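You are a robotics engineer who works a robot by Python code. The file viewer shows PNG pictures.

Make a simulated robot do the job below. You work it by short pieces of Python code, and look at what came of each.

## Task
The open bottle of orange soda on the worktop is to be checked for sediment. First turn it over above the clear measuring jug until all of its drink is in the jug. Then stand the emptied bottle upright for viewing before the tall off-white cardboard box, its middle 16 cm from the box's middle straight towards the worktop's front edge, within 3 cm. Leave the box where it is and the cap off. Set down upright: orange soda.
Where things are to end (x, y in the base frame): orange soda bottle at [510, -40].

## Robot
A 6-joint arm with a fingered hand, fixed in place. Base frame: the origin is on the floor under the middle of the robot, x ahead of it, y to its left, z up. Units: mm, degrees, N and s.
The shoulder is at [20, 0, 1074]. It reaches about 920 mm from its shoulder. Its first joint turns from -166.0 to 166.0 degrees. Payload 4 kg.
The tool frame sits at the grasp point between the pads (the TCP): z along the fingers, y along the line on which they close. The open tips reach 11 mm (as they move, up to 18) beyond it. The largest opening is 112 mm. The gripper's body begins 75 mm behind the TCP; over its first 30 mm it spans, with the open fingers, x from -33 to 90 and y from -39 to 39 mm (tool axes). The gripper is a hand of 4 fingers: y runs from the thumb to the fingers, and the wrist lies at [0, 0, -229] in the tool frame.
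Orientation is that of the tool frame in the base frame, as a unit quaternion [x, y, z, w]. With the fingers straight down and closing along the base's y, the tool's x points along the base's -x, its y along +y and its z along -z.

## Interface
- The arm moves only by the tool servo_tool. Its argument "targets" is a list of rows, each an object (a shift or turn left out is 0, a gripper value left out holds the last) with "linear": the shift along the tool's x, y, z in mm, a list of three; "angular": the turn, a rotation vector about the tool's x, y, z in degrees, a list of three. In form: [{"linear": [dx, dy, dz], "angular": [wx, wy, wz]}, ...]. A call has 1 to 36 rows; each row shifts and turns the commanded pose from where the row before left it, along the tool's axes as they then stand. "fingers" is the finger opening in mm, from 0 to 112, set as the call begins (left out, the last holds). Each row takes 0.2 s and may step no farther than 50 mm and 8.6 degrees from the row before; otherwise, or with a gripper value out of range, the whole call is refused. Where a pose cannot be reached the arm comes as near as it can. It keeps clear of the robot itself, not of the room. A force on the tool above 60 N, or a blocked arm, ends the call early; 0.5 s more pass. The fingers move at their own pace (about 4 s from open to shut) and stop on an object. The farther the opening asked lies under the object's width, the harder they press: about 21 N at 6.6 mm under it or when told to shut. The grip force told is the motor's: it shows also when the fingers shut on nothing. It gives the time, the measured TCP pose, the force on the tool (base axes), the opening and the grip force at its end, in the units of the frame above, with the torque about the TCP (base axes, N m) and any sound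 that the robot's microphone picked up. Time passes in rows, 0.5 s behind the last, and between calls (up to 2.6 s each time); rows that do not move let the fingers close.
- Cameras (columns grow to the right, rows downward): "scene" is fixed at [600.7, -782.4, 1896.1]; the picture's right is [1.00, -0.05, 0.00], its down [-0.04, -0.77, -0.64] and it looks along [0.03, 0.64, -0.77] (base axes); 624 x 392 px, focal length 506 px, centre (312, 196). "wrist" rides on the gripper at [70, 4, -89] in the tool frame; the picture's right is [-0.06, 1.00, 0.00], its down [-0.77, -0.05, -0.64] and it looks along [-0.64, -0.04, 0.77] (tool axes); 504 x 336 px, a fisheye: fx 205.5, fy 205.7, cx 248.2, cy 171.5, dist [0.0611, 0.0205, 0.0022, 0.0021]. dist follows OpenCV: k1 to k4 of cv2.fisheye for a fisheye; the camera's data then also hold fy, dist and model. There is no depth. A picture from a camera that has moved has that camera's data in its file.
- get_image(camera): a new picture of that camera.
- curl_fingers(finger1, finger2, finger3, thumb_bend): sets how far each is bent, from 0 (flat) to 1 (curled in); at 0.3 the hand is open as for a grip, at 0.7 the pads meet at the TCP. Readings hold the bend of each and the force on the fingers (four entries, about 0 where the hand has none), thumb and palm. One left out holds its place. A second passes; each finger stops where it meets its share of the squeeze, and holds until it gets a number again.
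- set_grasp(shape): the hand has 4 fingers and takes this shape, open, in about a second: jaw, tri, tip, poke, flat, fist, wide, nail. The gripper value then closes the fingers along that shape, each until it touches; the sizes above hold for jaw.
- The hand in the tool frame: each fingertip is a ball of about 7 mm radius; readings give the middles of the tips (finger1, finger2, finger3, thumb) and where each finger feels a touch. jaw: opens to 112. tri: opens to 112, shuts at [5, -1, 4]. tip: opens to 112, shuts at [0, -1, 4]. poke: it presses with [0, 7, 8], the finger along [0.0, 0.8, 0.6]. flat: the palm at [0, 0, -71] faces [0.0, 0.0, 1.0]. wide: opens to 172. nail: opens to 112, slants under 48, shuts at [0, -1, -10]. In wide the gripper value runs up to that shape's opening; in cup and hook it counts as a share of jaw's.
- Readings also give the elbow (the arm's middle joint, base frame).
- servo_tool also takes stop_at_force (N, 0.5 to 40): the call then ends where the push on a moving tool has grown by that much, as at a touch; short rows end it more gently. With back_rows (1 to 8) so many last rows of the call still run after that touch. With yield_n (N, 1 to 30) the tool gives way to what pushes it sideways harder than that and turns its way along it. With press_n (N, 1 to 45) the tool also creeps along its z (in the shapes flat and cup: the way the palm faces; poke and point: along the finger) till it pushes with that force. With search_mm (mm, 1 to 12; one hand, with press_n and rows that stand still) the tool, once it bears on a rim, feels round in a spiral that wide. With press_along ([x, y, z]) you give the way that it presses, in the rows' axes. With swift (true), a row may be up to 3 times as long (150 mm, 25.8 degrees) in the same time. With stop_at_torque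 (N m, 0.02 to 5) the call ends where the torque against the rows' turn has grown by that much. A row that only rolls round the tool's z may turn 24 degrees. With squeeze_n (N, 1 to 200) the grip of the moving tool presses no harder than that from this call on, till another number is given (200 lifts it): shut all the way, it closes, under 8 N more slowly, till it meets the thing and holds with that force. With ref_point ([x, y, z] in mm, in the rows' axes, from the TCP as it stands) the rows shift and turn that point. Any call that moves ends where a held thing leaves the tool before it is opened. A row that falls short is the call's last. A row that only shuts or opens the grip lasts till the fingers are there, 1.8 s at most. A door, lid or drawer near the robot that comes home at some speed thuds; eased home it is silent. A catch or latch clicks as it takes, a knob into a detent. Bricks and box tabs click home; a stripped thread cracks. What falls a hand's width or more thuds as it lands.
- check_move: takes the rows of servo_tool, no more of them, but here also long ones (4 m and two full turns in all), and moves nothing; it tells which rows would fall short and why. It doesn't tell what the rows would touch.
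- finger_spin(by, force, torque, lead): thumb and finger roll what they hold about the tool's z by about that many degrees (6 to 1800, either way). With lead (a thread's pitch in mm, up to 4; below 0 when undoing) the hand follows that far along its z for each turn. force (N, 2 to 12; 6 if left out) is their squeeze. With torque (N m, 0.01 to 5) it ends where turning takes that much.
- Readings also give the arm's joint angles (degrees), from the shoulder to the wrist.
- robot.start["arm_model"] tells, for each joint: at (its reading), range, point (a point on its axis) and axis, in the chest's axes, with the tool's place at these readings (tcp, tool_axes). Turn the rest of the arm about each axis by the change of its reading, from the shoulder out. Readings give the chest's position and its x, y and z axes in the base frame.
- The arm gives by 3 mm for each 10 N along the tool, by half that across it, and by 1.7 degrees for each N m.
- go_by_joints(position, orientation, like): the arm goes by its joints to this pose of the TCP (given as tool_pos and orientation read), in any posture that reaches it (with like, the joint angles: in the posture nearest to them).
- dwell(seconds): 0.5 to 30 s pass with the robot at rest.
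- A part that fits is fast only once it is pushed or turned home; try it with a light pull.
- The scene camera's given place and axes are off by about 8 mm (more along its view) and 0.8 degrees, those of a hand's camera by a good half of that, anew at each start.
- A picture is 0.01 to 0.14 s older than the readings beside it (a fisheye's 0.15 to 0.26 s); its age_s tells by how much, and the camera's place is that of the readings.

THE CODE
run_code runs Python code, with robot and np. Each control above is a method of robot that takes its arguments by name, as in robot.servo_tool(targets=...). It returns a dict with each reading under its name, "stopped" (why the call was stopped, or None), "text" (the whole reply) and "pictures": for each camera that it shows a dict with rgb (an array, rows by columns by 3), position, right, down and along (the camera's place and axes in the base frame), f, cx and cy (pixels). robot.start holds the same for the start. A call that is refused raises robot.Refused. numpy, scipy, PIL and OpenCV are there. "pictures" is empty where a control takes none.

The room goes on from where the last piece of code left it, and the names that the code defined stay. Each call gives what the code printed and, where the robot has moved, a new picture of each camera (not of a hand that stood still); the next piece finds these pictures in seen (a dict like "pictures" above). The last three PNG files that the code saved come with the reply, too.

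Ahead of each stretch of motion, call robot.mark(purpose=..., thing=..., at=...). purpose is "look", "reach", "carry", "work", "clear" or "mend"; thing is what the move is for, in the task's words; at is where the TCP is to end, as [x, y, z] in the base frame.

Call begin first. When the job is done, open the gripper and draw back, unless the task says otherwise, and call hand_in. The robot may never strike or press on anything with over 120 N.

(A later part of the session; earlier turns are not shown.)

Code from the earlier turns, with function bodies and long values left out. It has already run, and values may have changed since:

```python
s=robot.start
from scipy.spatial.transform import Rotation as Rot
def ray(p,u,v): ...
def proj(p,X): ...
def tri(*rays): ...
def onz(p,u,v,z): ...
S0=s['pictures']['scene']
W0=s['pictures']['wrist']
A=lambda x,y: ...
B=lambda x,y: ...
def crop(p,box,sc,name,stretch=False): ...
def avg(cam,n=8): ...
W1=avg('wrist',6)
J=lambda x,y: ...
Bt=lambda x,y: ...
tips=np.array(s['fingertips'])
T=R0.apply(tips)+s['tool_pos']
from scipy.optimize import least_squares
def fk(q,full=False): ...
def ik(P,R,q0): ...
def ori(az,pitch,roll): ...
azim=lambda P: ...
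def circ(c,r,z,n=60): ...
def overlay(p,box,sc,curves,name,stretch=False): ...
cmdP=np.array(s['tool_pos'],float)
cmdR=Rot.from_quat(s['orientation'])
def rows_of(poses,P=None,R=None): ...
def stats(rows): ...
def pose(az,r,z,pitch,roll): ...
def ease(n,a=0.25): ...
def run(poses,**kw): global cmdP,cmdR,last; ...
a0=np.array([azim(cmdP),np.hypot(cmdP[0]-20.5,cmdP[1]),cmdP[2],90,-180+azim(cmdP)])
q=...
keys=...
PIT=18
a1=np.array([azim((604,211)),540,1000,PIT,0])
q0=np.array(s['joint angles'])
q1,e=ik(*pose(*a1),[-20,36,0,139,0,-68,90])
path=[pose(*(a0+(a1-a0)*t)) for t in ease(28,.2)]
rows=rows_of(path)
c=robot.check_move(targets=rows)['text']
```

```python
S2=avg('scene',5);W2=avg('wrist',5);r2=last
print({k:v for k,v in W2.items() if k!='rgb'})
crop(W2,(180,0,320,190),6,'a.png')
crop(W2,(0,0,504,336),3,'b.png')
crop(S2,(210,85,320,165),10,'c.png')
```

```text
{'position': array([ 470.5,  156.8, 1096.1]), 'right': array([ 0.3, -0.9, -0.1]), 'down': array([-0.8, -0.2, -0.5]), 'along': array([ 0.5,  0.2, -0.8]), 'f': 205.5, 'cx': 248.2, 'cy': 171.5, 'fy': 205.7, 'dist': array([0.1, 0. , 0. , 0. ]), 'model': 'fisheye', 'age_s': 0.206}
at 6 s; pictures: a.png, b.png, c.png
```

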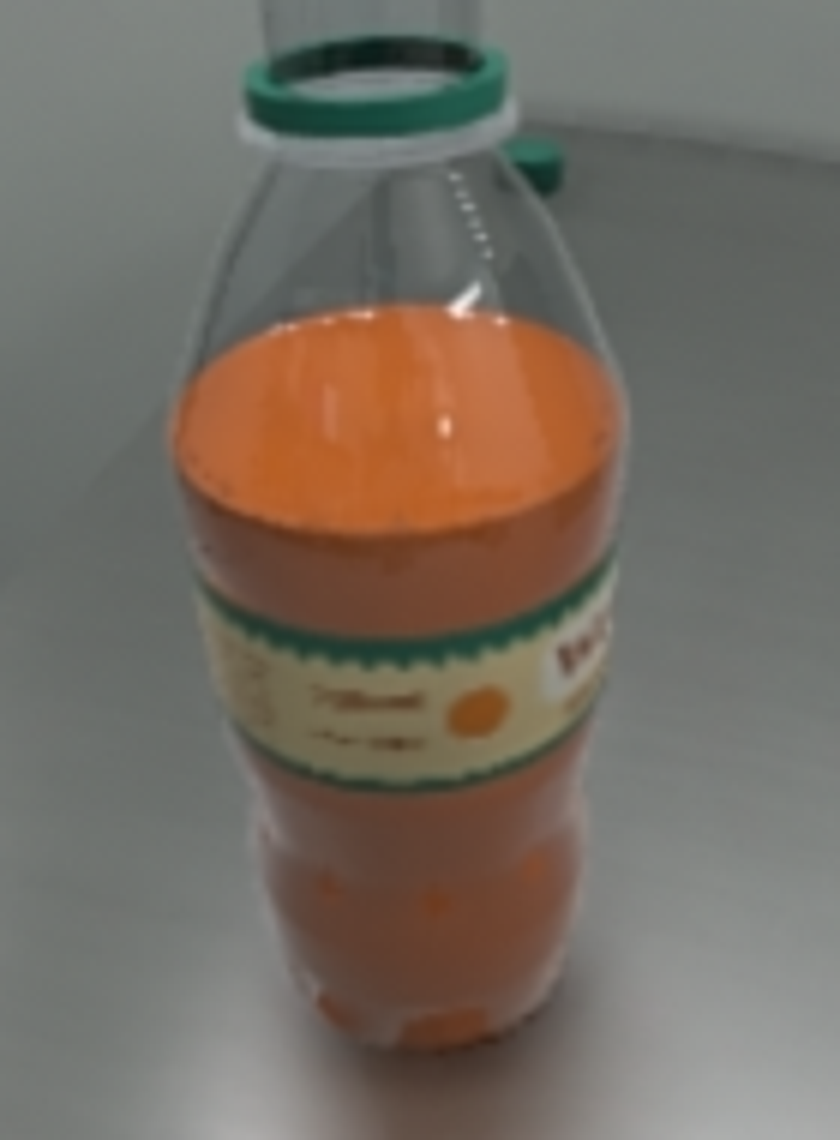

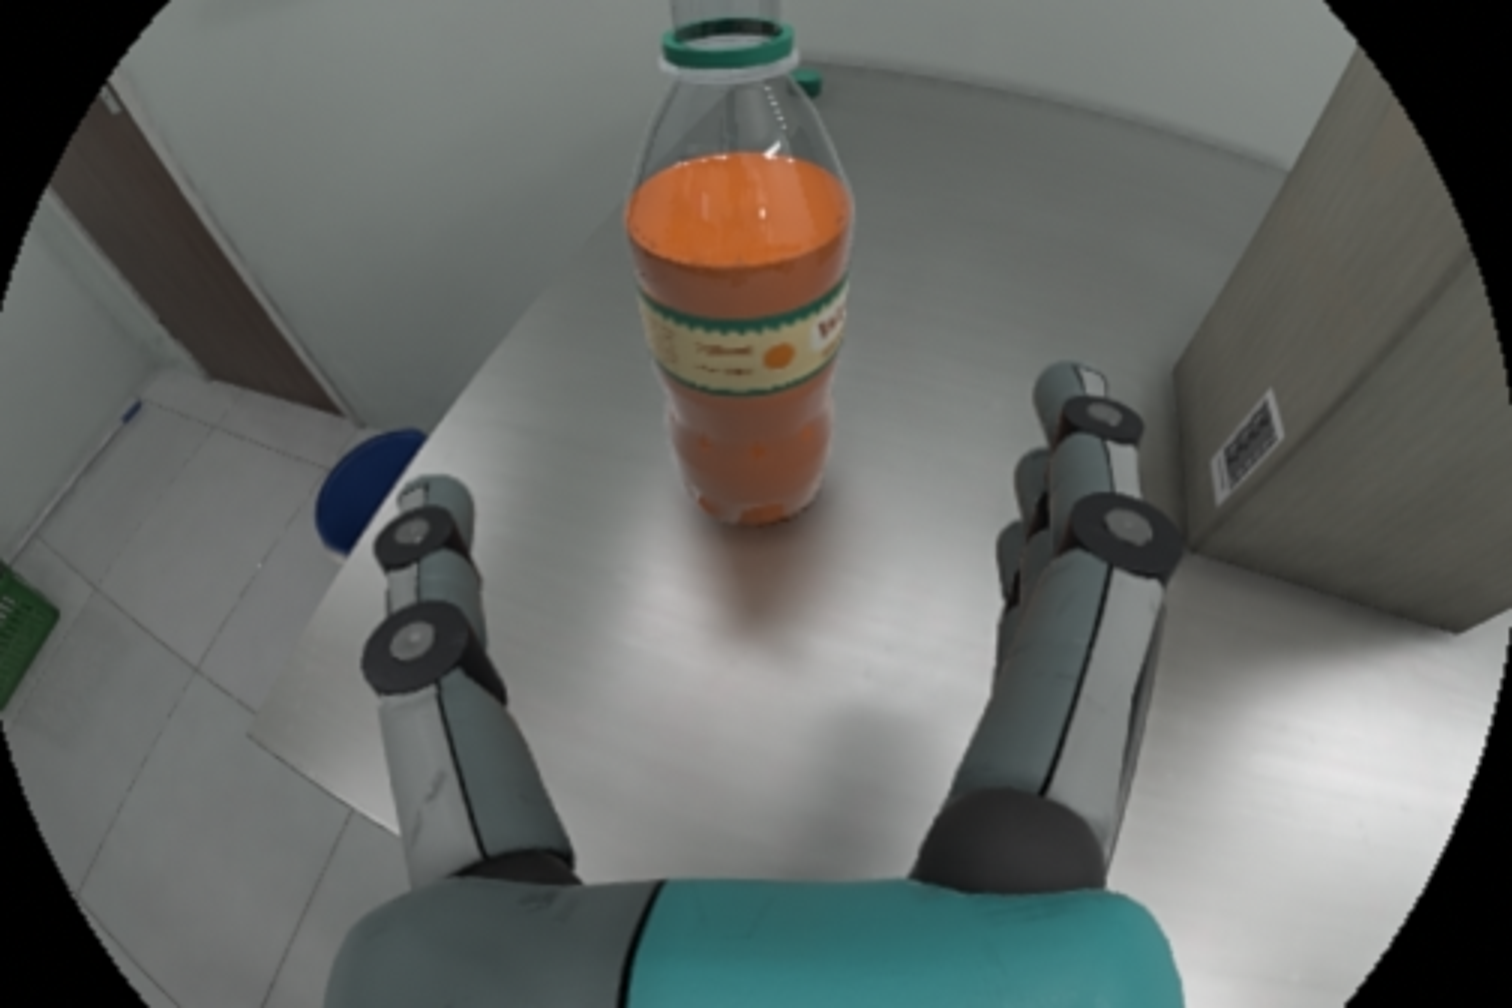

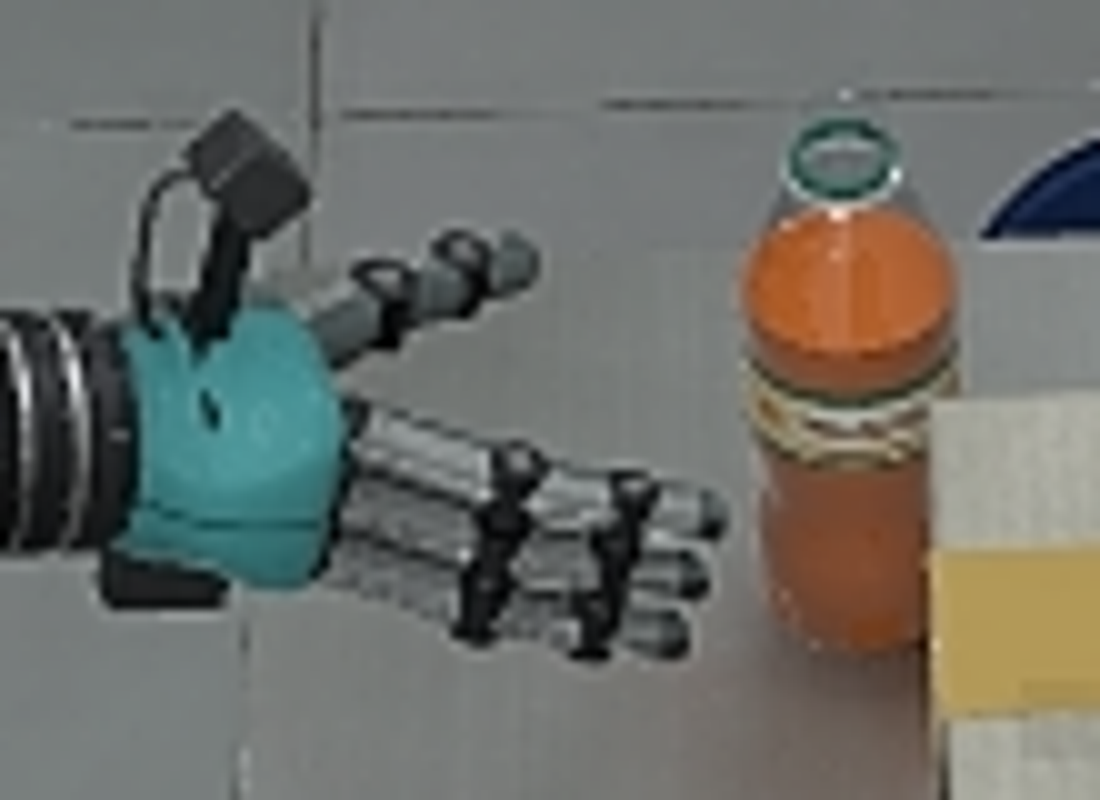

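```python
def adj(p,d):
    M=np.array([p['right'],p['down'],p['along']]).T;q=dict(p)
    q['position']=np.array(p['position'])+M@d[:3];M2=M@Rot.from_rotvec(np.radians(d[3:])).as_matrix()
    q['right'],q['down'],q['along']=M2.T;return q
T2=Rot.from_quat(r2['orientation']).apply(tips)+r2['tool_pos']
C=lambda x,y:(210+x/10,85+y/10);D=lambda x,y:(180+x/6,y/6);E=lambda x,y:(70+x/8,y/8);F=lambda x,y:(295+x/16,140+y/16)
def res(x):
    S=adj(S0,x[:6]);Wa=adj(W0,x[6:12]);Wb=adj(W2,x[6:12])
    zt,bx,by,zr,zl,x0,x1,y0,y1,zb,tx,ty,cx,cy,cz=x[12:]
    o=[(S,T[1],E(682,415),1),(S,T[2],E(758,412),1),(S,T[3],E(597,745),1),
       (S,T2[0],C(703,517),.7),(S,T2[1],C(688,577),.7),(S,T2[2],C(668,635),.7),(S,T2[3],C(517,262),.7),
       (S,(bx,by,zr),C(843,160),.5),(Wa,(bx,by,zr),F(515,848),.5),(Wb,(bx,by,zr),D(377,84),.7),
       (S,(bx,by,zl),C(849,280),.5),(Wa,(bx,by,zl),F(440,660),1),(Wb,(bx,by,zl),D(396,405),2),
       (S,(x0,y0,zb),A(342,421),.7),(Wa,(x0,y0,zb),B(564,688),.7),(S,(x0,y1,zb),A(333,221),.7),(Wa,(x0,y1,zb),B(767,686),.7),
       (S,(x1,y1,zb),A(521,213),.7),(Wa,(x1,y1,zb),B(768,754),.7),(S,(x1,y0,zb),A(550,412),.7),(Wa,(x1,y0,zb),B(594,756),.7),
       (S,(x0,y0,zt),A(350,681),.7),(Wa,(x0,y0,zt),B(611,495),.7),(Wb,(x0,y0,zt),B(1459,633),1),
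       (Wa,(x0,y1,zt),B(761,489),.7),(Wb,(x0,y1,zt),B(1188,553),1),(Wb,(x1,y1,zt),B(1174,372),1),(S,(x1,y0,zt),A(529,673),.7),
       (S,(tx,ty,zt),A(68,168),1),(Wa,(tx,ty,zt),B(1113,303),1),(Wb,(tx,ty,zt),B(247,735),1),
       (S,(cx,cy,cz),(426.5,116.5),.7),(Wa,(cx,cy,cz),B(956,687),.7),(Wb,(cx,cy,cz),D(532,167),.7)]
    r=[(proj(c,np.array(X,float))[0]-u)/w for c,X,u,w in o]
    return np.r_[np.ravel(r),x[:6]/[5,5,8,.5,.5,.5],x[6:12]/[3,3,4,.3,.3,.3]]
sol=least_squares(res,np.r_[np.zeros(12),912,604,210,1062,1020,620,722,-111,36,1140,436,352,980,294,919]);x=sol.x
np.set_printoptions(precision=2);print(x,np.sqrt(np.mean(sol.fun**2)));print(np.sqrt(np.diag(np.linalg.inv(sol.jac.T@sol.jac))));np.set_printoptions(precision=1)
dS,dW=x[:6],x[6:12];zt,bx,by=x[12:15]
S=adj(S2,dS);Wb=adj(W2,dW);Wa=adj(W1,dW)
def sil(p,u):
    o,d=ray(p,*u);t=np.dot([bx,by]-o[:2],d[:2])/np.dot(d[:2],d[:2]);X=o+t*d;return np.array([np.hypot(X[0]-bx,X[1]-by),X[2]])
for l,r in [((262,10),(482,10)),((275,165),(500,155)),((215,270),(570,255)),((168,430),(630,420)),((193,585),(622,555)),((230,730),(598,715)),((252,800),(584,790)),((250,850),(587,850)),((275,950),(572,940)),((310,1010),(545,1000))]:
    print(sil(Wb,D(*l)),sil(Wb,D(*r)))
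def front(p,u,rad):
    o,d=ray(p,*u);a=d[:2]@d[:2];w=o[:2]-[bx,by];b=w@d[:2];t=(-b-np.sqrt(b*b-a*(w@w-rad**2)))/a;return o+t*d
print('label',front(Wb,D(400,638),28),front(Wb,D(410,795),28),'top glint',onz(S,*C(847,95),1075))
print([onz(S,*J(*q),zt+2) for q in [(228,680),(628,680),(428,503),(428,865)]])
for z in (1040,1050,1060):
    print(z,[onz(S,*J(*q),z) for q in [(130,365),(668,355),(405,597),(400,92)]])
```

```text
[   0.78    2.64    7.37   -0.18   -0.42    0.39   -0.51   -2.17   -1.71    0.1     0.15   -0.42  907.53  598.52  207.12 1060.42 1021.28  615.44  718.37
 -110.88   35.49 1136.9   431.88  354.33  970.96  289.5   916.56] 0.5824316643613627
[3.6  3.4  3.7  0.15 0.16 0.16 1.08 1.16 1.6  0.16 0.15 0.18 1.51 1.15 1.06 1.3  1.64 1.06 1.35 1.1  0.91 1.37 1.48 2.08 3.06 2.14 2.31]
[  10.4 1069.2] [  10.9 1067.5]
[  11.1 1052.9] [  12.4 1052.3]
[  19.  1042.4] [  19.9 1041.2]
[  27.6 1024.5] [  27.6 1021.3]
[  28.8 1001.7] [  27.9 1001.4]
[ 28.3 975. ] [ 26.4 972.2]
[ 27.5 959.4] [ 25.2 955.6]
[ 29.6 948.7] [ 26.6 941.5]
[ 29.6 920.9] [ 25.4 915.6]
[ 25.9 898.2] [ 21.1 893.9]
label [ 571.9  198.6 1008. ] [571.8 198.9 981.9] top glint [ 600.2  214.7 1075. ]
[array([ 528.4, -225.7,  909.5]), array([ 625.4, -231.1,  909.5]), array([ 578.2, -178.5,  909.5]), array([ 575.6, -277.7,  909.5])]
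1040 [array([ 516.3, -219.4, 1040. ]), array([ 635.4, -223.5, 1040. ]), array([ 575.8, -281.7, 1040. ]), array([ 577.7, -147.6, 1040. ])]
1050 [array([ 517.3, -226. , 1050. ]), array([ 635. , -230.1, 1050. ]), array([ 576.1, -287.5, 1050. ]), array([ 578., -155., 1050.])]
1060 [array([ 518.3, -232.6, 1060. ]), array([ 634.6, -236.6, 1060. ]), array([ 576.4, -293.4, 1060. ]), array([ 578.2, -162.5, 1060. ])]
at 6 s; pictures: none, as the robot has not moved
```

```python
BC=np.array([599.5,208.3]);azb=azim(BC);rb=np.hypot(BC[0]-20.5,BC[1])
a2=np.array([azb,rb+4.5,967,PIT,0])
path=[pose(*(a1+(a2-a1)*t)) for t in ease(8,.4)]
print(path[-1][0],stats(rows_of(path)))
robot.mark(purpose='reach',thing='orange soda bottle',at=[float(x) for x in path[-1][0]])
run(path,fingers=80)
```

```text
[603.7 209.8 967. ] (8, np.float64(15.123228254005236), np.float64(0.016444762861571354))
time_s: 8.0
tool_pos: [603.6, 211.1, 967.4]
orientation: [0.797, 0.14, 0.578, -0.101]
force: [-0.5, -0.1, 0.1]
ft_torque: [-0.03, 0.02, 0.03]
grip_width: 76.5
finger_force: 0.0
shape: jaw
bend: [0.42, 0.42, 0.42, 0.43]
finger forces: [0.0, 0.1, 0.1, 0.0, 0.1, 0.0]
fingertips: [[18.9, 45.8, 3.8], [0.1, 45.8, 3.8], [-19.0, 46.0, 4.2], [-0.1, -49.1, 3.0]]
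joint angles: [-19.8, 44.7, 0.0, 122.5, -0.2, -59.1, 89.8]
elbow: [297.6, 102.7, 1323.6]
joints allow a turn about the tool's z of: [80.0, -260.0]
chest position: [0.5, 0.5, 1073.4]
chest axes: [[1.0, 0.0, 0.0], [0.0, 1.0, 0.0], [0.0, 0.0, 1.0]]
stopped None err [-0.1  1.3  0.4] [-0.1  0.1  0.1]
at 8 s; pictures: scene, wrist
```

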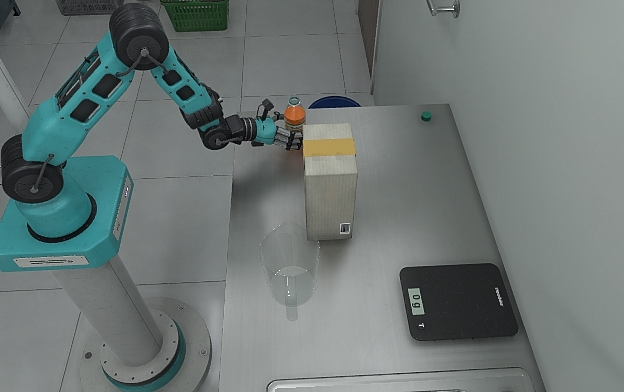

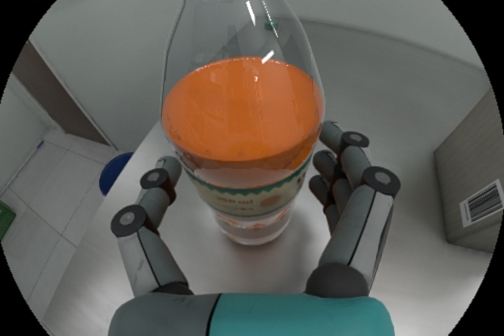

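```python
W3=adj(seen['wrist'],dW)
overlay(W3,(100,0,420,280),4,[circ(BC,27.3,1021.3),circ(BC,28,1008),circ(BC,28,982),circ(BC,22,908)],'a.png')
```

```text
at 8 s; pictures: a.png
```

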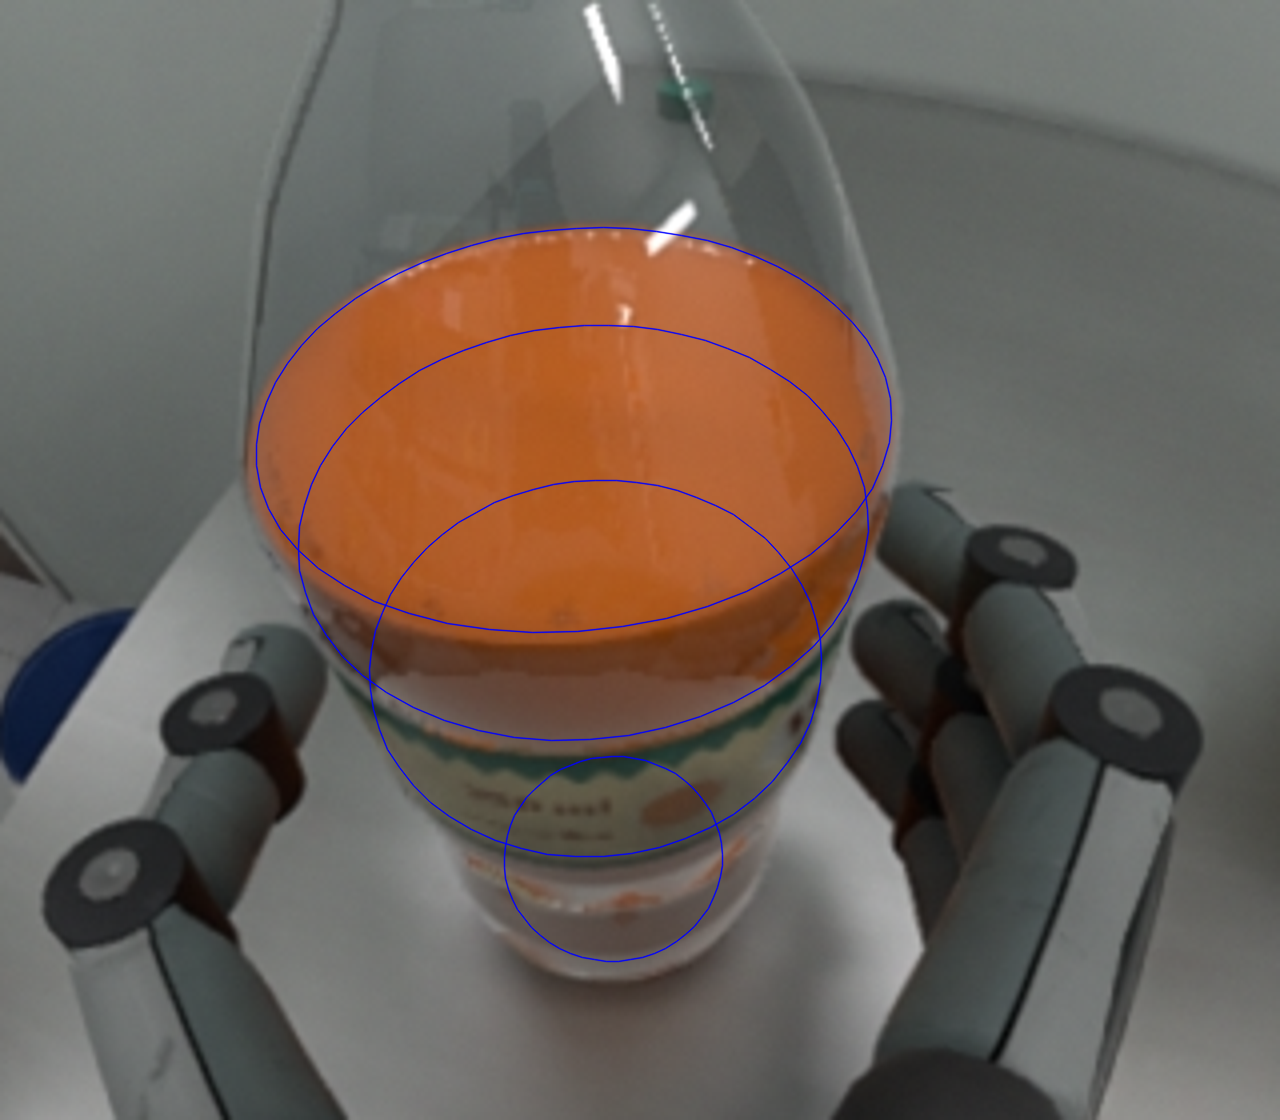

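```python
robot.mark(purpose='reach',thing='orange soda bottle',at=[float(x) for x in cmdP])
run([(cmdP,cmdR)],fingers=0,squeeze_n=16)
```

```text
time_s: 10.2
tool_pos: [603.7, 211.3, 967.5]
orientation: [0.797, 0.14, 0.578, -0.103]
force: [1.0, -0.1, -0.2]
mean force: [0.26, -0.17, 0.17]
ft_torque: [0.0, 0.04, 0.01]
grip_width: 44.1
finger_force: 15.8
shape: jaw
bend: [0.57, 0.56, 0.54, 0.53]
finger forces: [5.1, 4.7, 3.5, 0.0, 14.1, 0.1]
fingertips: [[19.0, 23.4, 4.1], [0.3, 27.1, 3.9], [-18.6, 29.6, 3.9], [0.2, -31.4, 2.9]]
touch: [[19.7, 20.2, 1.8], [-0.8, 23.1, 1.2], [-19.8, 25.1, 1.7], [0.5, -26.9, 0.0]]
joint angles: [-19.8, 44.7, 0.0, 122.5, -0.2, -59.1, 89.8]
elbow: [297.6, 102.7, 1323.6]
joints allow a turn about the tool's z of: [80.0, -260.0]
chest position: [0.5, 0.5, 1073.4]
chest axes: [[1.0, 0.0, 0.0], [0.0, 1.0, 0.0], [0.0, 0.0, 1.0]]
stopped None err [-0.   1.5  0.5] [0.1 0.1 0.2]
at 10 s; pictures: scene, wrist
```

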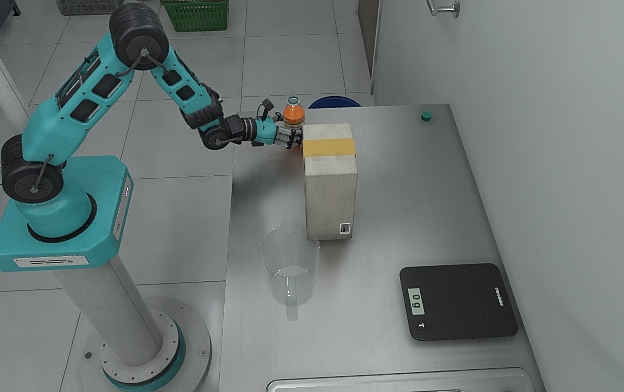

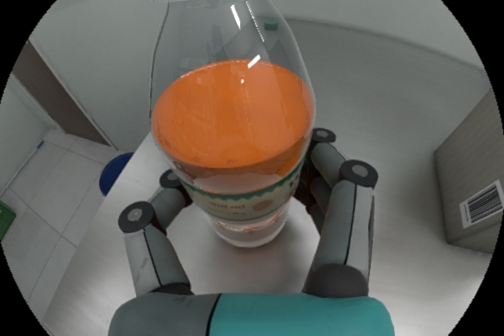

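```python
rg=last;S4=adj(avg('scene',5),dS);W4=adj(avg('wrist',4),dW)
overlay(W4,(100,0,420,280),4,[circ(BC,27.3,1021.3),circ(BC,28,1008),circ(BC,28,982)],'a.png')
crop(S4,(210,85,320,165),10,'c.png')
```

```text
at 10 s; pictures: a.png, c.png
```

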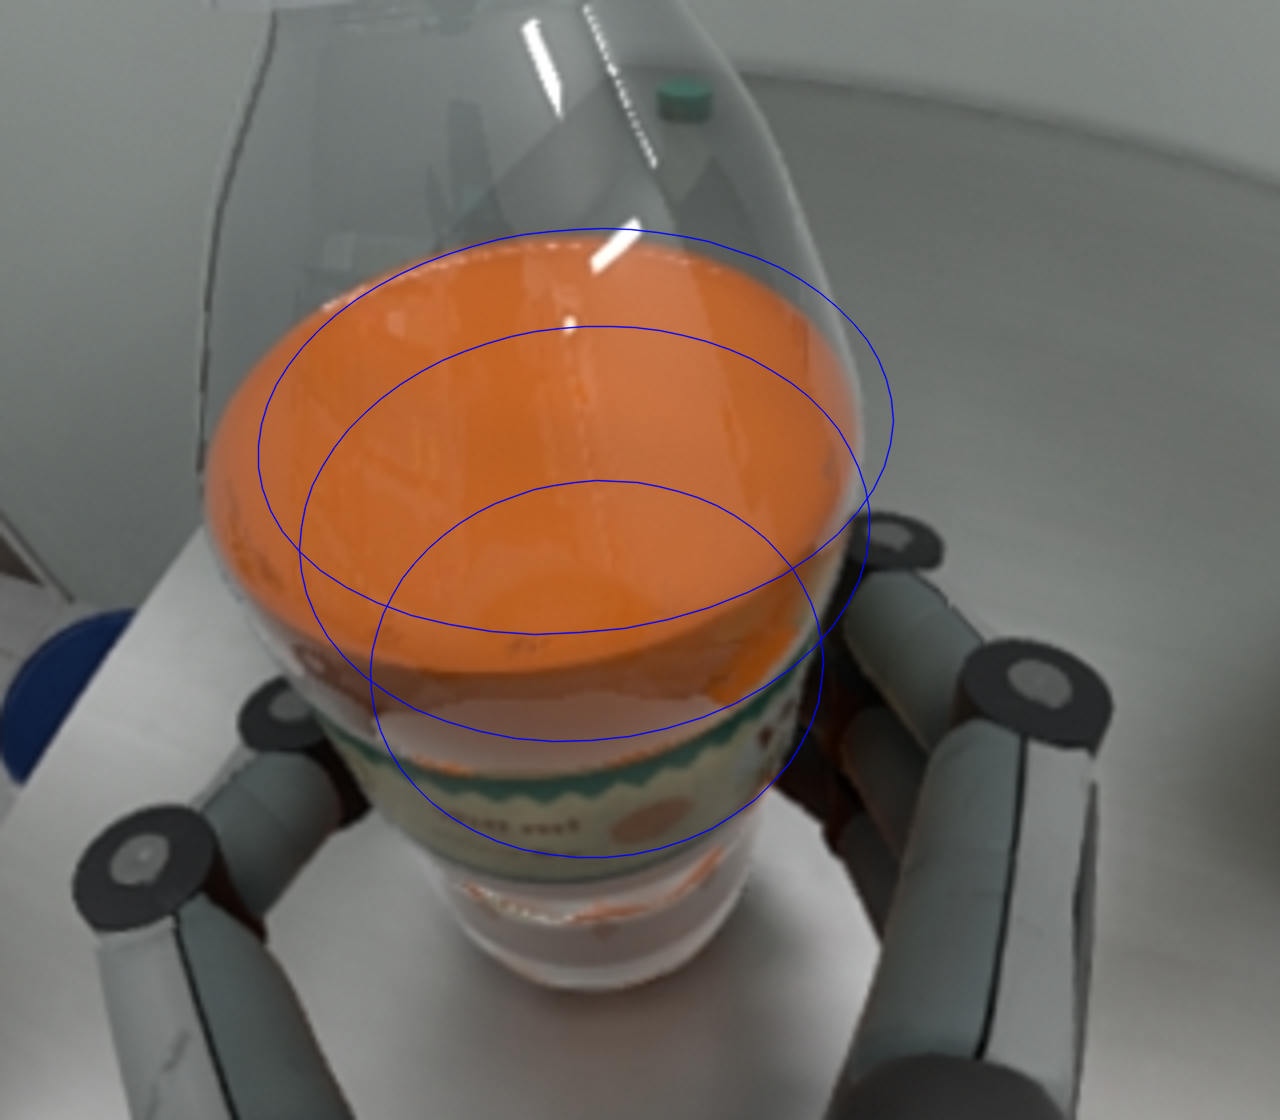

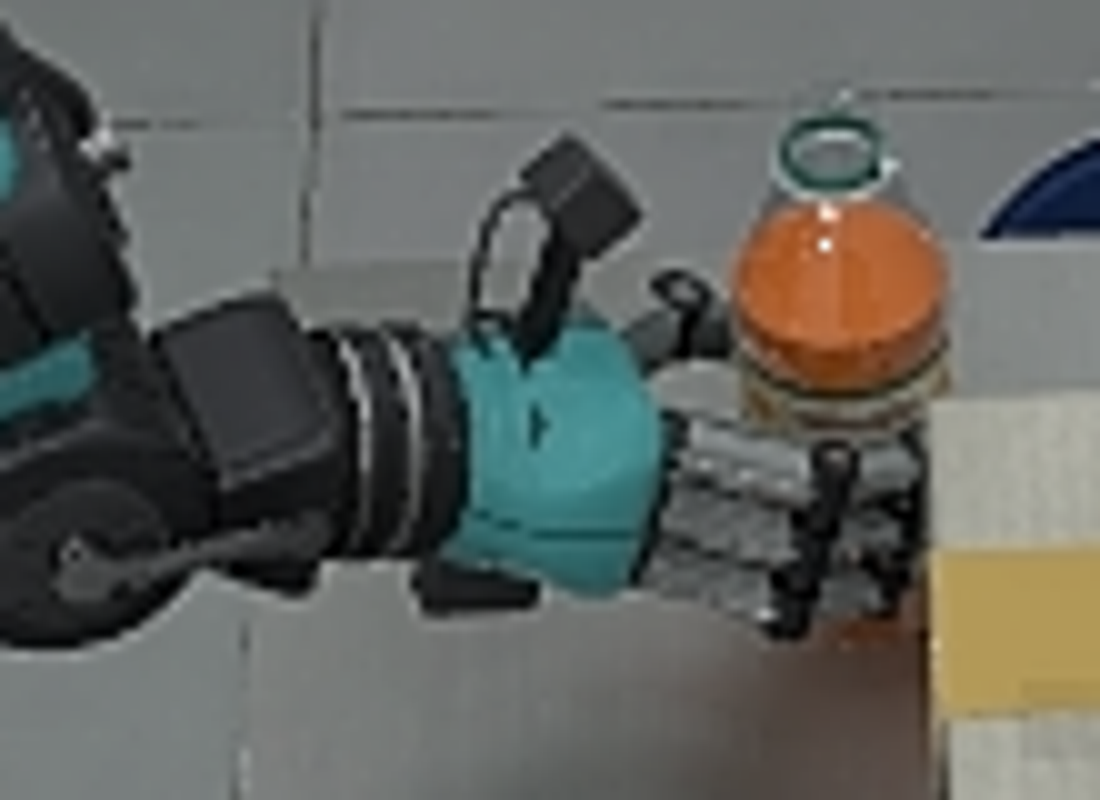

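```python
from scipy.interpolate import PchipInterpolator,CubicSpline
from scipy.spatial import cKDTree
Pg=np.array(rg['tool_pos']);Rg=Rot.from_quat(rg['orientation'])
b_base=Rg.inv().apply(np.array([597,210,908])-Pg);b_mouth=Rg.inv().apply(np.array([596,210.8,1075])-Pg)
b_ax=(b_mouth-b_base)/np.linalg.norm(b_mouth-b_base);print(b_base,b_mouth)
H=[0,8,37,50,66,74,113,124,134,145,146,150,156,167];RR=[22,27,28,26,27.3,28,27.8,25,19.5,12,15,14,11,11]
e1=np.cross(b_ax,[0,1,0]);e1/=np.linalg.norm(e1);e2=np.cross(b_ax,e1)
an=np.linspace(0,2*np.pi,24,endpoint=False)
def bcirc(h,r,an=an): return b_base+h*b_ax+r*(np.outer(np.cos(an),e1)+np.outer(np.sin(an),e2))
bot=np.vstack([bcirc(h,np.interp(h,H,RR)) for h in np.linspace(0,167,35)])
def boxpts(lo,hi,st=6):
    g=np.stack(np.meshgrid(*[np.linspace(a,b,max(2,int((b-a)/st)+1)) for a,b in zip(lo,hi)]),-1).reshape(-1,3)
    return g[np.any(np.isclose(g,lo)|np.isclose(g,hi),1)]
hand=np.vstack([boxpts((-29,20,-75),(29,60,11)),boxpts((-11,-62,-75),(11,-24,11)),boxpts((-48,-40,-160),(35,40,-72)),boxpts((50,-16,-125),(92,22,-75)),boxpts((-45,-45,-275),(45,45,-160),10)])
body=np.vstack([bot,hand])
JC=np.array([577.,-228.]);JZ=1051
def jugpts():
    return np.vstack([circ(JC,49+11*t,908+(JZ-908)*t,90) for t in np.linspace(0,1,30)]+[boxpts((JC[0]-12,JC[1]-115,930),(JC[0]+10,JC[1]-58,JZ-3),4),boxpts((JC[0]-12,JC[1]+55,JZ-8),(JC[0]+12,JC[1]+75,JZ),4)])
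tj=cKDTree(jugpts());tb=cKDTree(boxpts((615,-111,908),(719,36,1138),4))
def clear(P,R,pts=None):
    X=R.apply(body if pts is None else pts)+P;dj=tj.query(X)[0];return round(dj.min(),1),int(dj.argmin()<len(bot)),round(tb.query(X)[0].min(),1),round(X[:,2].min()-908,1)
# onset of flow
rng=np.random.default_rng(0);V=rng.uniform([-28,-28,0],[28,28,167],(400000,3));Ri=[22,27,28,26,27.3,28,27.6,24.5,19,11,10.5,10.5,10.5,10.5]
V=V[np.hypot(V[:,0],V[:,1])<np.interp(V[:,2],H,Ri)-.4];dv=56*56*167/400000/1000
print('vol',(V[:,2]<113).sum()*dv,len(V)*dv)
for t in range(60,130,5):
    c,sn=np.cos(np.radians(t)),np.sin(np.radians(t));print(t,round((V[:,2]*c-V[:,0]*sn<167*c-10*sn).sum()*dv),end='; ')
print();print('handle',[onz(S,*J(425,1000),z) for z in (930,980,1030)])
def mpose(M,pitch,roll):
    az=azim(M)
    for _ in range(12):
        R=ori(az,pitch,roll);P=np.array(M)-R.apply(b_mouth);az=azim(P)
    return P,R
tilt=lambda R:np.degrees(np.arccos(R.apply(b_ax)[2]))
q=np.array([30,30,0,120,0,-50,30.])
for roll,pit,off in [(-40,17,25),(-50,16,25),(-60,15,25),(-70,14,25),(-80,13,25),(-90,12,25),(-100,10,25),(-110,8,22),(-130,4,15),(-150,0,8),(-175,-4,0)]:
    xy=JC+np.array([-.35,-.94])*off
    for z in range(1060,1250,2):
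        P,R=mpose([*xy,z],pit,roll);c=clear(P,R)
        if c[0]>=12:break
    q,e=ik(P,R,q);print(roll,round(tilt(R)),z-JZ,P,R.apply(b_ax)*100,c,q)
```

```text
[-58.7  -0.9  12.1] [ 99.9  -2.4 -40.4]
vol 255.3881568 307.02746928
60 295; 65 286; 70 272; 75 247; 80 200; 85 139; 90 78; 95 28; 100 7; 105 1; 110 0; 115 0; 120 0; 125 0; 
handle [array([ 574.6, -321.7,  930. ]), array([ 576.1, -345.6,  980. ]), array([ 577.5, -369.5, 1030. ])]
-40 39 143 [ 548.6 -316.7 1110.5] [24.1 57.5 78.2] (np.float64(12.1), 0, np.float64(147.9), np.float64(141.8)) [ 31.   25.3   0.  121.2  -0.1 -39.6  49.9]
-50 48 135 [ 545.1 -329.1 1114.9] [27.5 69.3 66.7] (np.float64(13.5), 0, np.float64(146.3), np.float64(150.3)) [ 32.2  25.5   0.  120.7  -0.1 -40.2  39.9]
-60 58 117 [ 542.8 -339.6 1111.3] [29.8 79.2 53.2] (np.float64(12.0), 0, np.float64(143.7), np.float64(143.3)) [ 33.1  26.7   0.  120.6  -0.1 -42.2  29.9]
-70 67 103 [ 541.9 -347.7 1113.3] [30.7 87.1 38.3] (np.float64(12.5), 0, np.float64(144.0), np.float64(142.4)) [ 33.8  27.2   0.  120.1  -0.1 -43.2  19.9]
-80 77 73 [ 542.7 -353.5 1100.3] [30.1 92.7 22.3] (np.float64(12.0), 0, np.float64(145.6), np.float64(128.5)) [ 34.2  29.5   0.  120.2  -0.1 -46.7   9.9]
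-90 87 39 [ 545.2 -356.6 1084. ] [27.8 95.9  5.7] (np.float64(12.8), 0, np.float64(147.4), np.float64(113.0)) [ 34.3  32.3   0.  120.3  -0.1 -50.6  -0.1]
-100 97 29 [ 549.3 -356.9 1092.4] [ 24.1  96.4 -11.6] (np.float64(12.3), 1, np.float64(146.2), np.float64(120.5)) [ 34.1  32.4   0.  119.9  -0.1 -52.2 -10.1]
-110 107 23 [ 556.  -351.2 1104.5] [ 18.9  93.9 -28.6] (np.float64(13.5), 1, np.float64(139.3), np.float64(133.5)) [ 33.3  31.9   0.  119.5  -0.1 -53.4 -20.1]
-130 126 15 [ 571.8 -329.5 1129.1] [  6.4  80.2 -59.4] (np.float64(13.5), 0, np.float64(125.1), np.float64(149.2)) [ 30.9  30.9   0.  119.2  -0.1 -56.  -40.1]
-150 146 13 [ 587.8 -296.6 1151.7] [ -6.2  55.9 -82.7] (np.float64(13.4), 0, np.float64(112.2), np.float64(149.8)) [ 27.7  29.8   0.  119.5  -0.2 -59.3 -60.2]
-175 165 11 [ 605.3 -246.8 1164.3] [-19.9  16.4 -96.6] (np.float64(13.6), 0, np.float64(66.6), np.float64(151.2)) [ 23.   29.8   0.  120.6  -0.3 -64.4 -85.2]
at 10 s; pictures: none, as the robot has not moved
```

```python
def cyl(P,pitch,roll): return np.array([azim(P),np.hypot(P[0]-20.5,P[1]),P[2],pitch,roll])
Mxy=JC+np.array([-.35,-.94])*25
a3=cyl(mpose([*Mxy,JZ+142],17,-42)[0],17,-42);print(a2,a3)
K=np.array([a2,[azb-.2,a2[1]-3,997,18,0],[15,572,1060,18,0],[4,528,1105,18,0],[-10,528,1135,18,0],[-22,560,1140,18,-12],[-29,598,1125,17.5,-30],a3])
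def spline(K,n,a=.3,w=1.5):
    Ps=np.array([pose(*k)[0] for k in K]);d=np.r_[0,np.cumsum(np.sqrt(np.sum(np.diff(Ps,axis=0)**2,1)+np.sum((w*np.diff(K[:,3:],axis=0))**2,1)))]
    f=PchipInterpolator(d,K);return [pose(*f(t*d[-1])) for t in ease(n,a)]
path=spline(K,30);rows=rows_of(path);print(stats(rows))
q=np.array(last['joint angles'])
for p in path:
    q,e=ik(*p,q);print(p[0],np.array(clear(*p)),q)
print(robot.check_move(targets=rows)['text'])
```

```text
[ 19.8 619.8 967.   18.    0. ] [ -31.2  616.2 1111.7   17.   -42. ]
(30, np.float64(27.60200055357432), np.float64(4.814012212315744))
[603.7 209.8 969.4] [283.3   0.  107.4   1.7] [-19.7  44.3   0.  122.7  -0.2 -59.   89.8]
[603.5 209.5 976.7] [283.1   0.  107.1   8.9] [-19.7  43.2   0.  122.9  -0.2 -58.1  89.8]
[602.6 208.2 987.9] [282.5   0.  106.4  20.2] [-19.6  41.5   0.  123.3  -0.2 -56.7  89.8]
[ 601.   205.7 1001.3] [279.1   0.  104.7  33.6] [-19.4  39.4   0.  123.8  -0.2 -55.2  89.8]
[ 596.6  198.  1016.4] [270.9   0.   99.2  48.6] [-18.9  36.8   0.  125.1  -0.2 -53.9  89.8]
[ 589.1  183.7 1032.5] [257.6   0.   88.5  64.8] [-17.8  33.6   0.  127.3  -0.2 -53.   89.8]
[ 579.8  164.7 1048.2] [241.8   0.   73.4  80.5] [-16.3  30.3   0.  129.9  -0.2 -52.2  89.8]
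[ 572.1  145.2 1061.9] [226.7   0.   56.5  94.1] [-14.6  27.3   0.  132.   -0.2 -51.3  89.8]
[ 564.8  123.5 1073.6] [210.    0.   37.8 105.9] [-12.7  24.5   0.  134.   -0.2 -50.5  89.8]
[ 557.1   99.1 1083.9] [189.9   0.   28.9 116.2] [-10.3  21.9   0.  135.9  -0.2 -49.8  89.8]
[ 550.6   73.9 1093. ] [167.5   0.   36.9 125.3] [ -7.8  19.6   0.  137.4  -0.2 -49.   89.8]
[ 547.1   49.1 1101.1] [144.2   0.   43.  133.4] [ -5.2  17.8   0.  138.1  -0.2 -47.9  89.8]
[ 547.9   25.2 1108.7] [121.9   0.   44.9 140.9] [ -2.6  16.5   0.  137.8  -0.2 -46.4  89.8]
[ 548.5   -0.  1116.2] [100.2   0.   45.5 148.5] [  0.1  15.4   0.  137.3  -0.2 -44.7  89.8]
[ 547.9  -26.2 1123.4] [ 80.8   0.   46.1 155.6] [  3.   14.4   0.  136.8  -0.2 -43.2  89.8]
[ 545.9  -52.6 1129.4] [ 66.7   0.   48.1 161.6] [  5.8  13.5   0.  136.4  -0.2 -41.9  89.9]
[ 542.6  -78.5 1133.7] [ 61.5   0.   49.6 165.9] [  8.7  12.9   0.  136.1  -0.2 -41.   89.9]
[ 538.9 -103.5 1135.8] [ 46.6   1.   50.7 168. ] [ 11.4  12.7   0.  135.8  -0.2 -40.5  89.7]
[ 537.6 -129.2 1137.5] [ 34.    1.   49.6 169.1] [ 14.1  13.    0.  134.9  -0.1 -39.8  88.1]
[ 538.2 -155.8 1138.8] [ 29.5   1.   47.  169.5] [ 16.9  13.6   0.  133.4  -0.1 -39.   85.3]
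[ 539.3 -182.4 1139.7] [ 27.1   1.   47.  169.4] [ 19.5  14.5   0.  131.6  -0.1 -38.1  81.8]
[ 539.7 -208.  1140. ] [ 26.4   1.   60.1 169. ] [ 21.9  15.5   0.  129.8  -0.1 -37.4  78.2]
[ 540.  -232.2 1138.4] [ 25.6   1.   79.4 166.8] [ 24.2  16.8   0.  128.2  -0.1 -37.   74.1]
[ 541.  -255.1 1134.2] [ 20.6   1.  100.1 162.4] [ 26.2  18.5   0.  126.5  -0.1 -37.2  69.3]
[ 542.4 -275.1 1129.2] [ 15.3   1.  118.4 157.5] [ 27.9  20.3   0.  124.9  -0.1 -37.6  64.2]
[ 543.6 -291.4 1124.6] [ 20.8   1.  133.3 153.5] [ 29.2  21.8   0.  123.6  -0.1 -37.9  59.5]
[ 545.  -303.7 1119.8] [ 22.7   1.  144.7 149.6] [ 30.1  23.2   0.  122.5  -0.1 -38.4  54.9]
[ 546.4 -312.3 1115.5] [ 19.6   0.  148.5 146.3] [ 30.8  24.3   0.  121.7  -0.1 -38.9  51.2]
[ 547.3 -317.5 1112.7] [ 12.6   0.  147.8 144.4] [ 31.1  25.    0.  121.2  -0.1 -39.2  48.7]
[ 547.6 -319.2 1111.7] [ 10.5   0.  147.7 143.7] [ 31.3  25.2   0.  121.1  -0.1 -39.3  47.9]
every row is in reach
fingertips at the last pose, as now bent (base frame): [[556.0, -330.0, 1139.0], [545.0, -341.0, 1127.0], [534.0, -352.0, 1116.0], [557.0, -298.0, 1091.0]]
at 10 s; pictures: scene, wrist
```

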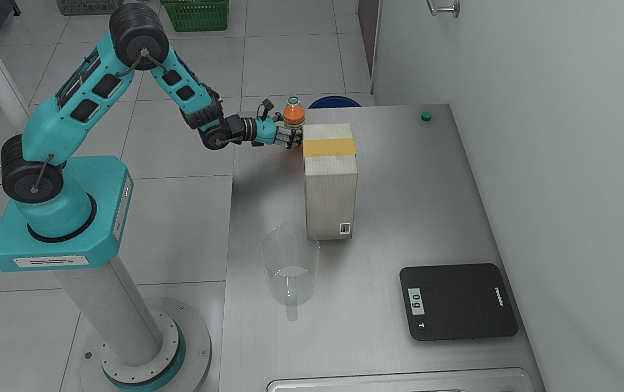

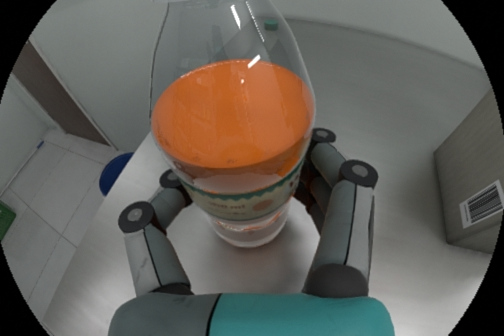

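```python
a3=np.array([-30.3,612,1138,17,-35])
K=np.array([a2,[azb-.1,a2[1]-4,997,18,0],[16,562,1060,18,0],[5,522,1110,18,0],[-10,524,1143,18,0],[-22,558,1152,18,-10],a3])
path=spline(K,30);rows=rows_of(path);print(stats(rows))
cl=np.array([clear(*p) for p in path]);print(cl.min(0))
c=robot.check_move(targets=rows)['text'];print(c)
if c.startswith('every') and cl[:,0].min()>20 and cl[:,2].min()>30:
    robot.mark(purpose='carry',thing='orange soda bottle',at=[float(x) for x in path[-1][0]])
    run(path)
```

```text
(30, np.float64(27.72178726024816), np.float64(4.5382829649558465))
[30.6  0.  41.3  1.7]
every row is in reach
fingertips at the last pose, as now bent (base frame): [[555.0, -322.0, 1165.0], [545.0, -332.0, 1151.0], [535.0, -341.0, 1138.0], [560.0, -285.0, 1120.0]]
time_s: 16.5
tool_pos: [549.3, -308.5, 1138.2]
orientation: [0.803, 0.034, 0.501, 0.32]
force: [0.3, -1.6, -3.8]
ft_torque: [-0.01, -0.01, 0.04]
grip_width: 43.2
finger_force: 16.3
shape: jaw
bend: [0.58, 0.56, 0.54, 0.53]
finger forces: [5.3, 5.0, 3.8, 0.0, 16.5, 0.0]
fingertips: [[19.0, 23.4, 4.1], [0.6, 26.3, 4.2], [-18.8, 29.4, 3.6], [0.2, -32.3, 2.9]]
touch: [[18.9, 20.1, 3.2], [-0.4, 21.6, 2.9], [-20.4, 24.8, 3.1], [0.0, -26.7, 0.7]]
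joint angles: [30.3, 22.0, 0.0, 120.4, -0.1, -35.3, 54.8]
elbow: [173.9, -89.5, 1418.5]
joints allow a turn about the tool's z of: [110.0, -220.0]
chest position: [0.5, 0.4, 1073.4]
chest axes: [[1.0, 0.0, 0.0], [0.0, 1.0, 0.0001], [0.0, -0.0001, 1.0]]
stopped None err [0.4 0.3 0.2] [0.  0.  0.2]
at 17 s; pictures: scene, wrist
```

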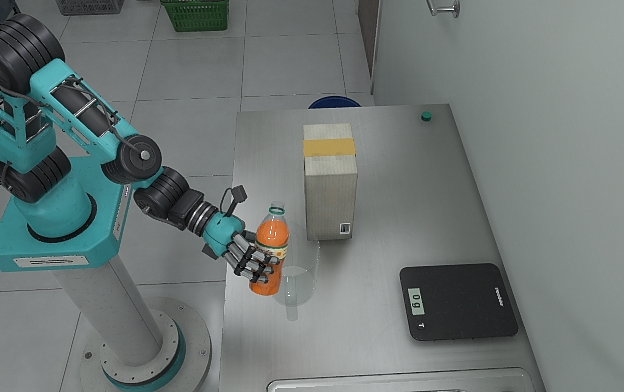

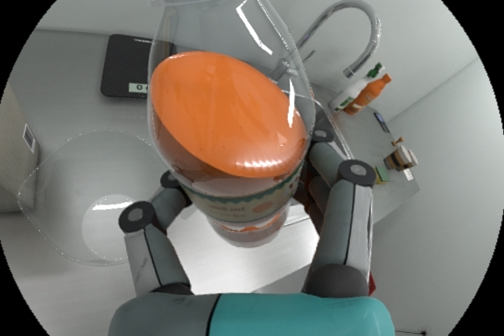

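```python
r5=last;S5=adj(avg('scene',6),dS);W5=adj(avg('wrist',6),dW)
P5=np.array(r5['tool_pos']);R5=Rot.from_quat(r5['orientation']);a60=np.linspace(0,2*np.pi,60)
cur=[circ(JC,59,JZ),circ(JC,48,910)]+[R5.apply(bcirc(h,r,a60))+P5 for h,r in [(167,11),(152.5,14),(100,28),(74,28),(0,22)]]
overlay(W5,(0,0,340,300),4,cur,'a.png')
overlay(S5,(225,180,335,330),8,cur,'b.png')
crop(S5,(250,190,305,250),16,'c.png',True)
```

```text
at 17 s; pictures: a.png, b.png, c.png
```

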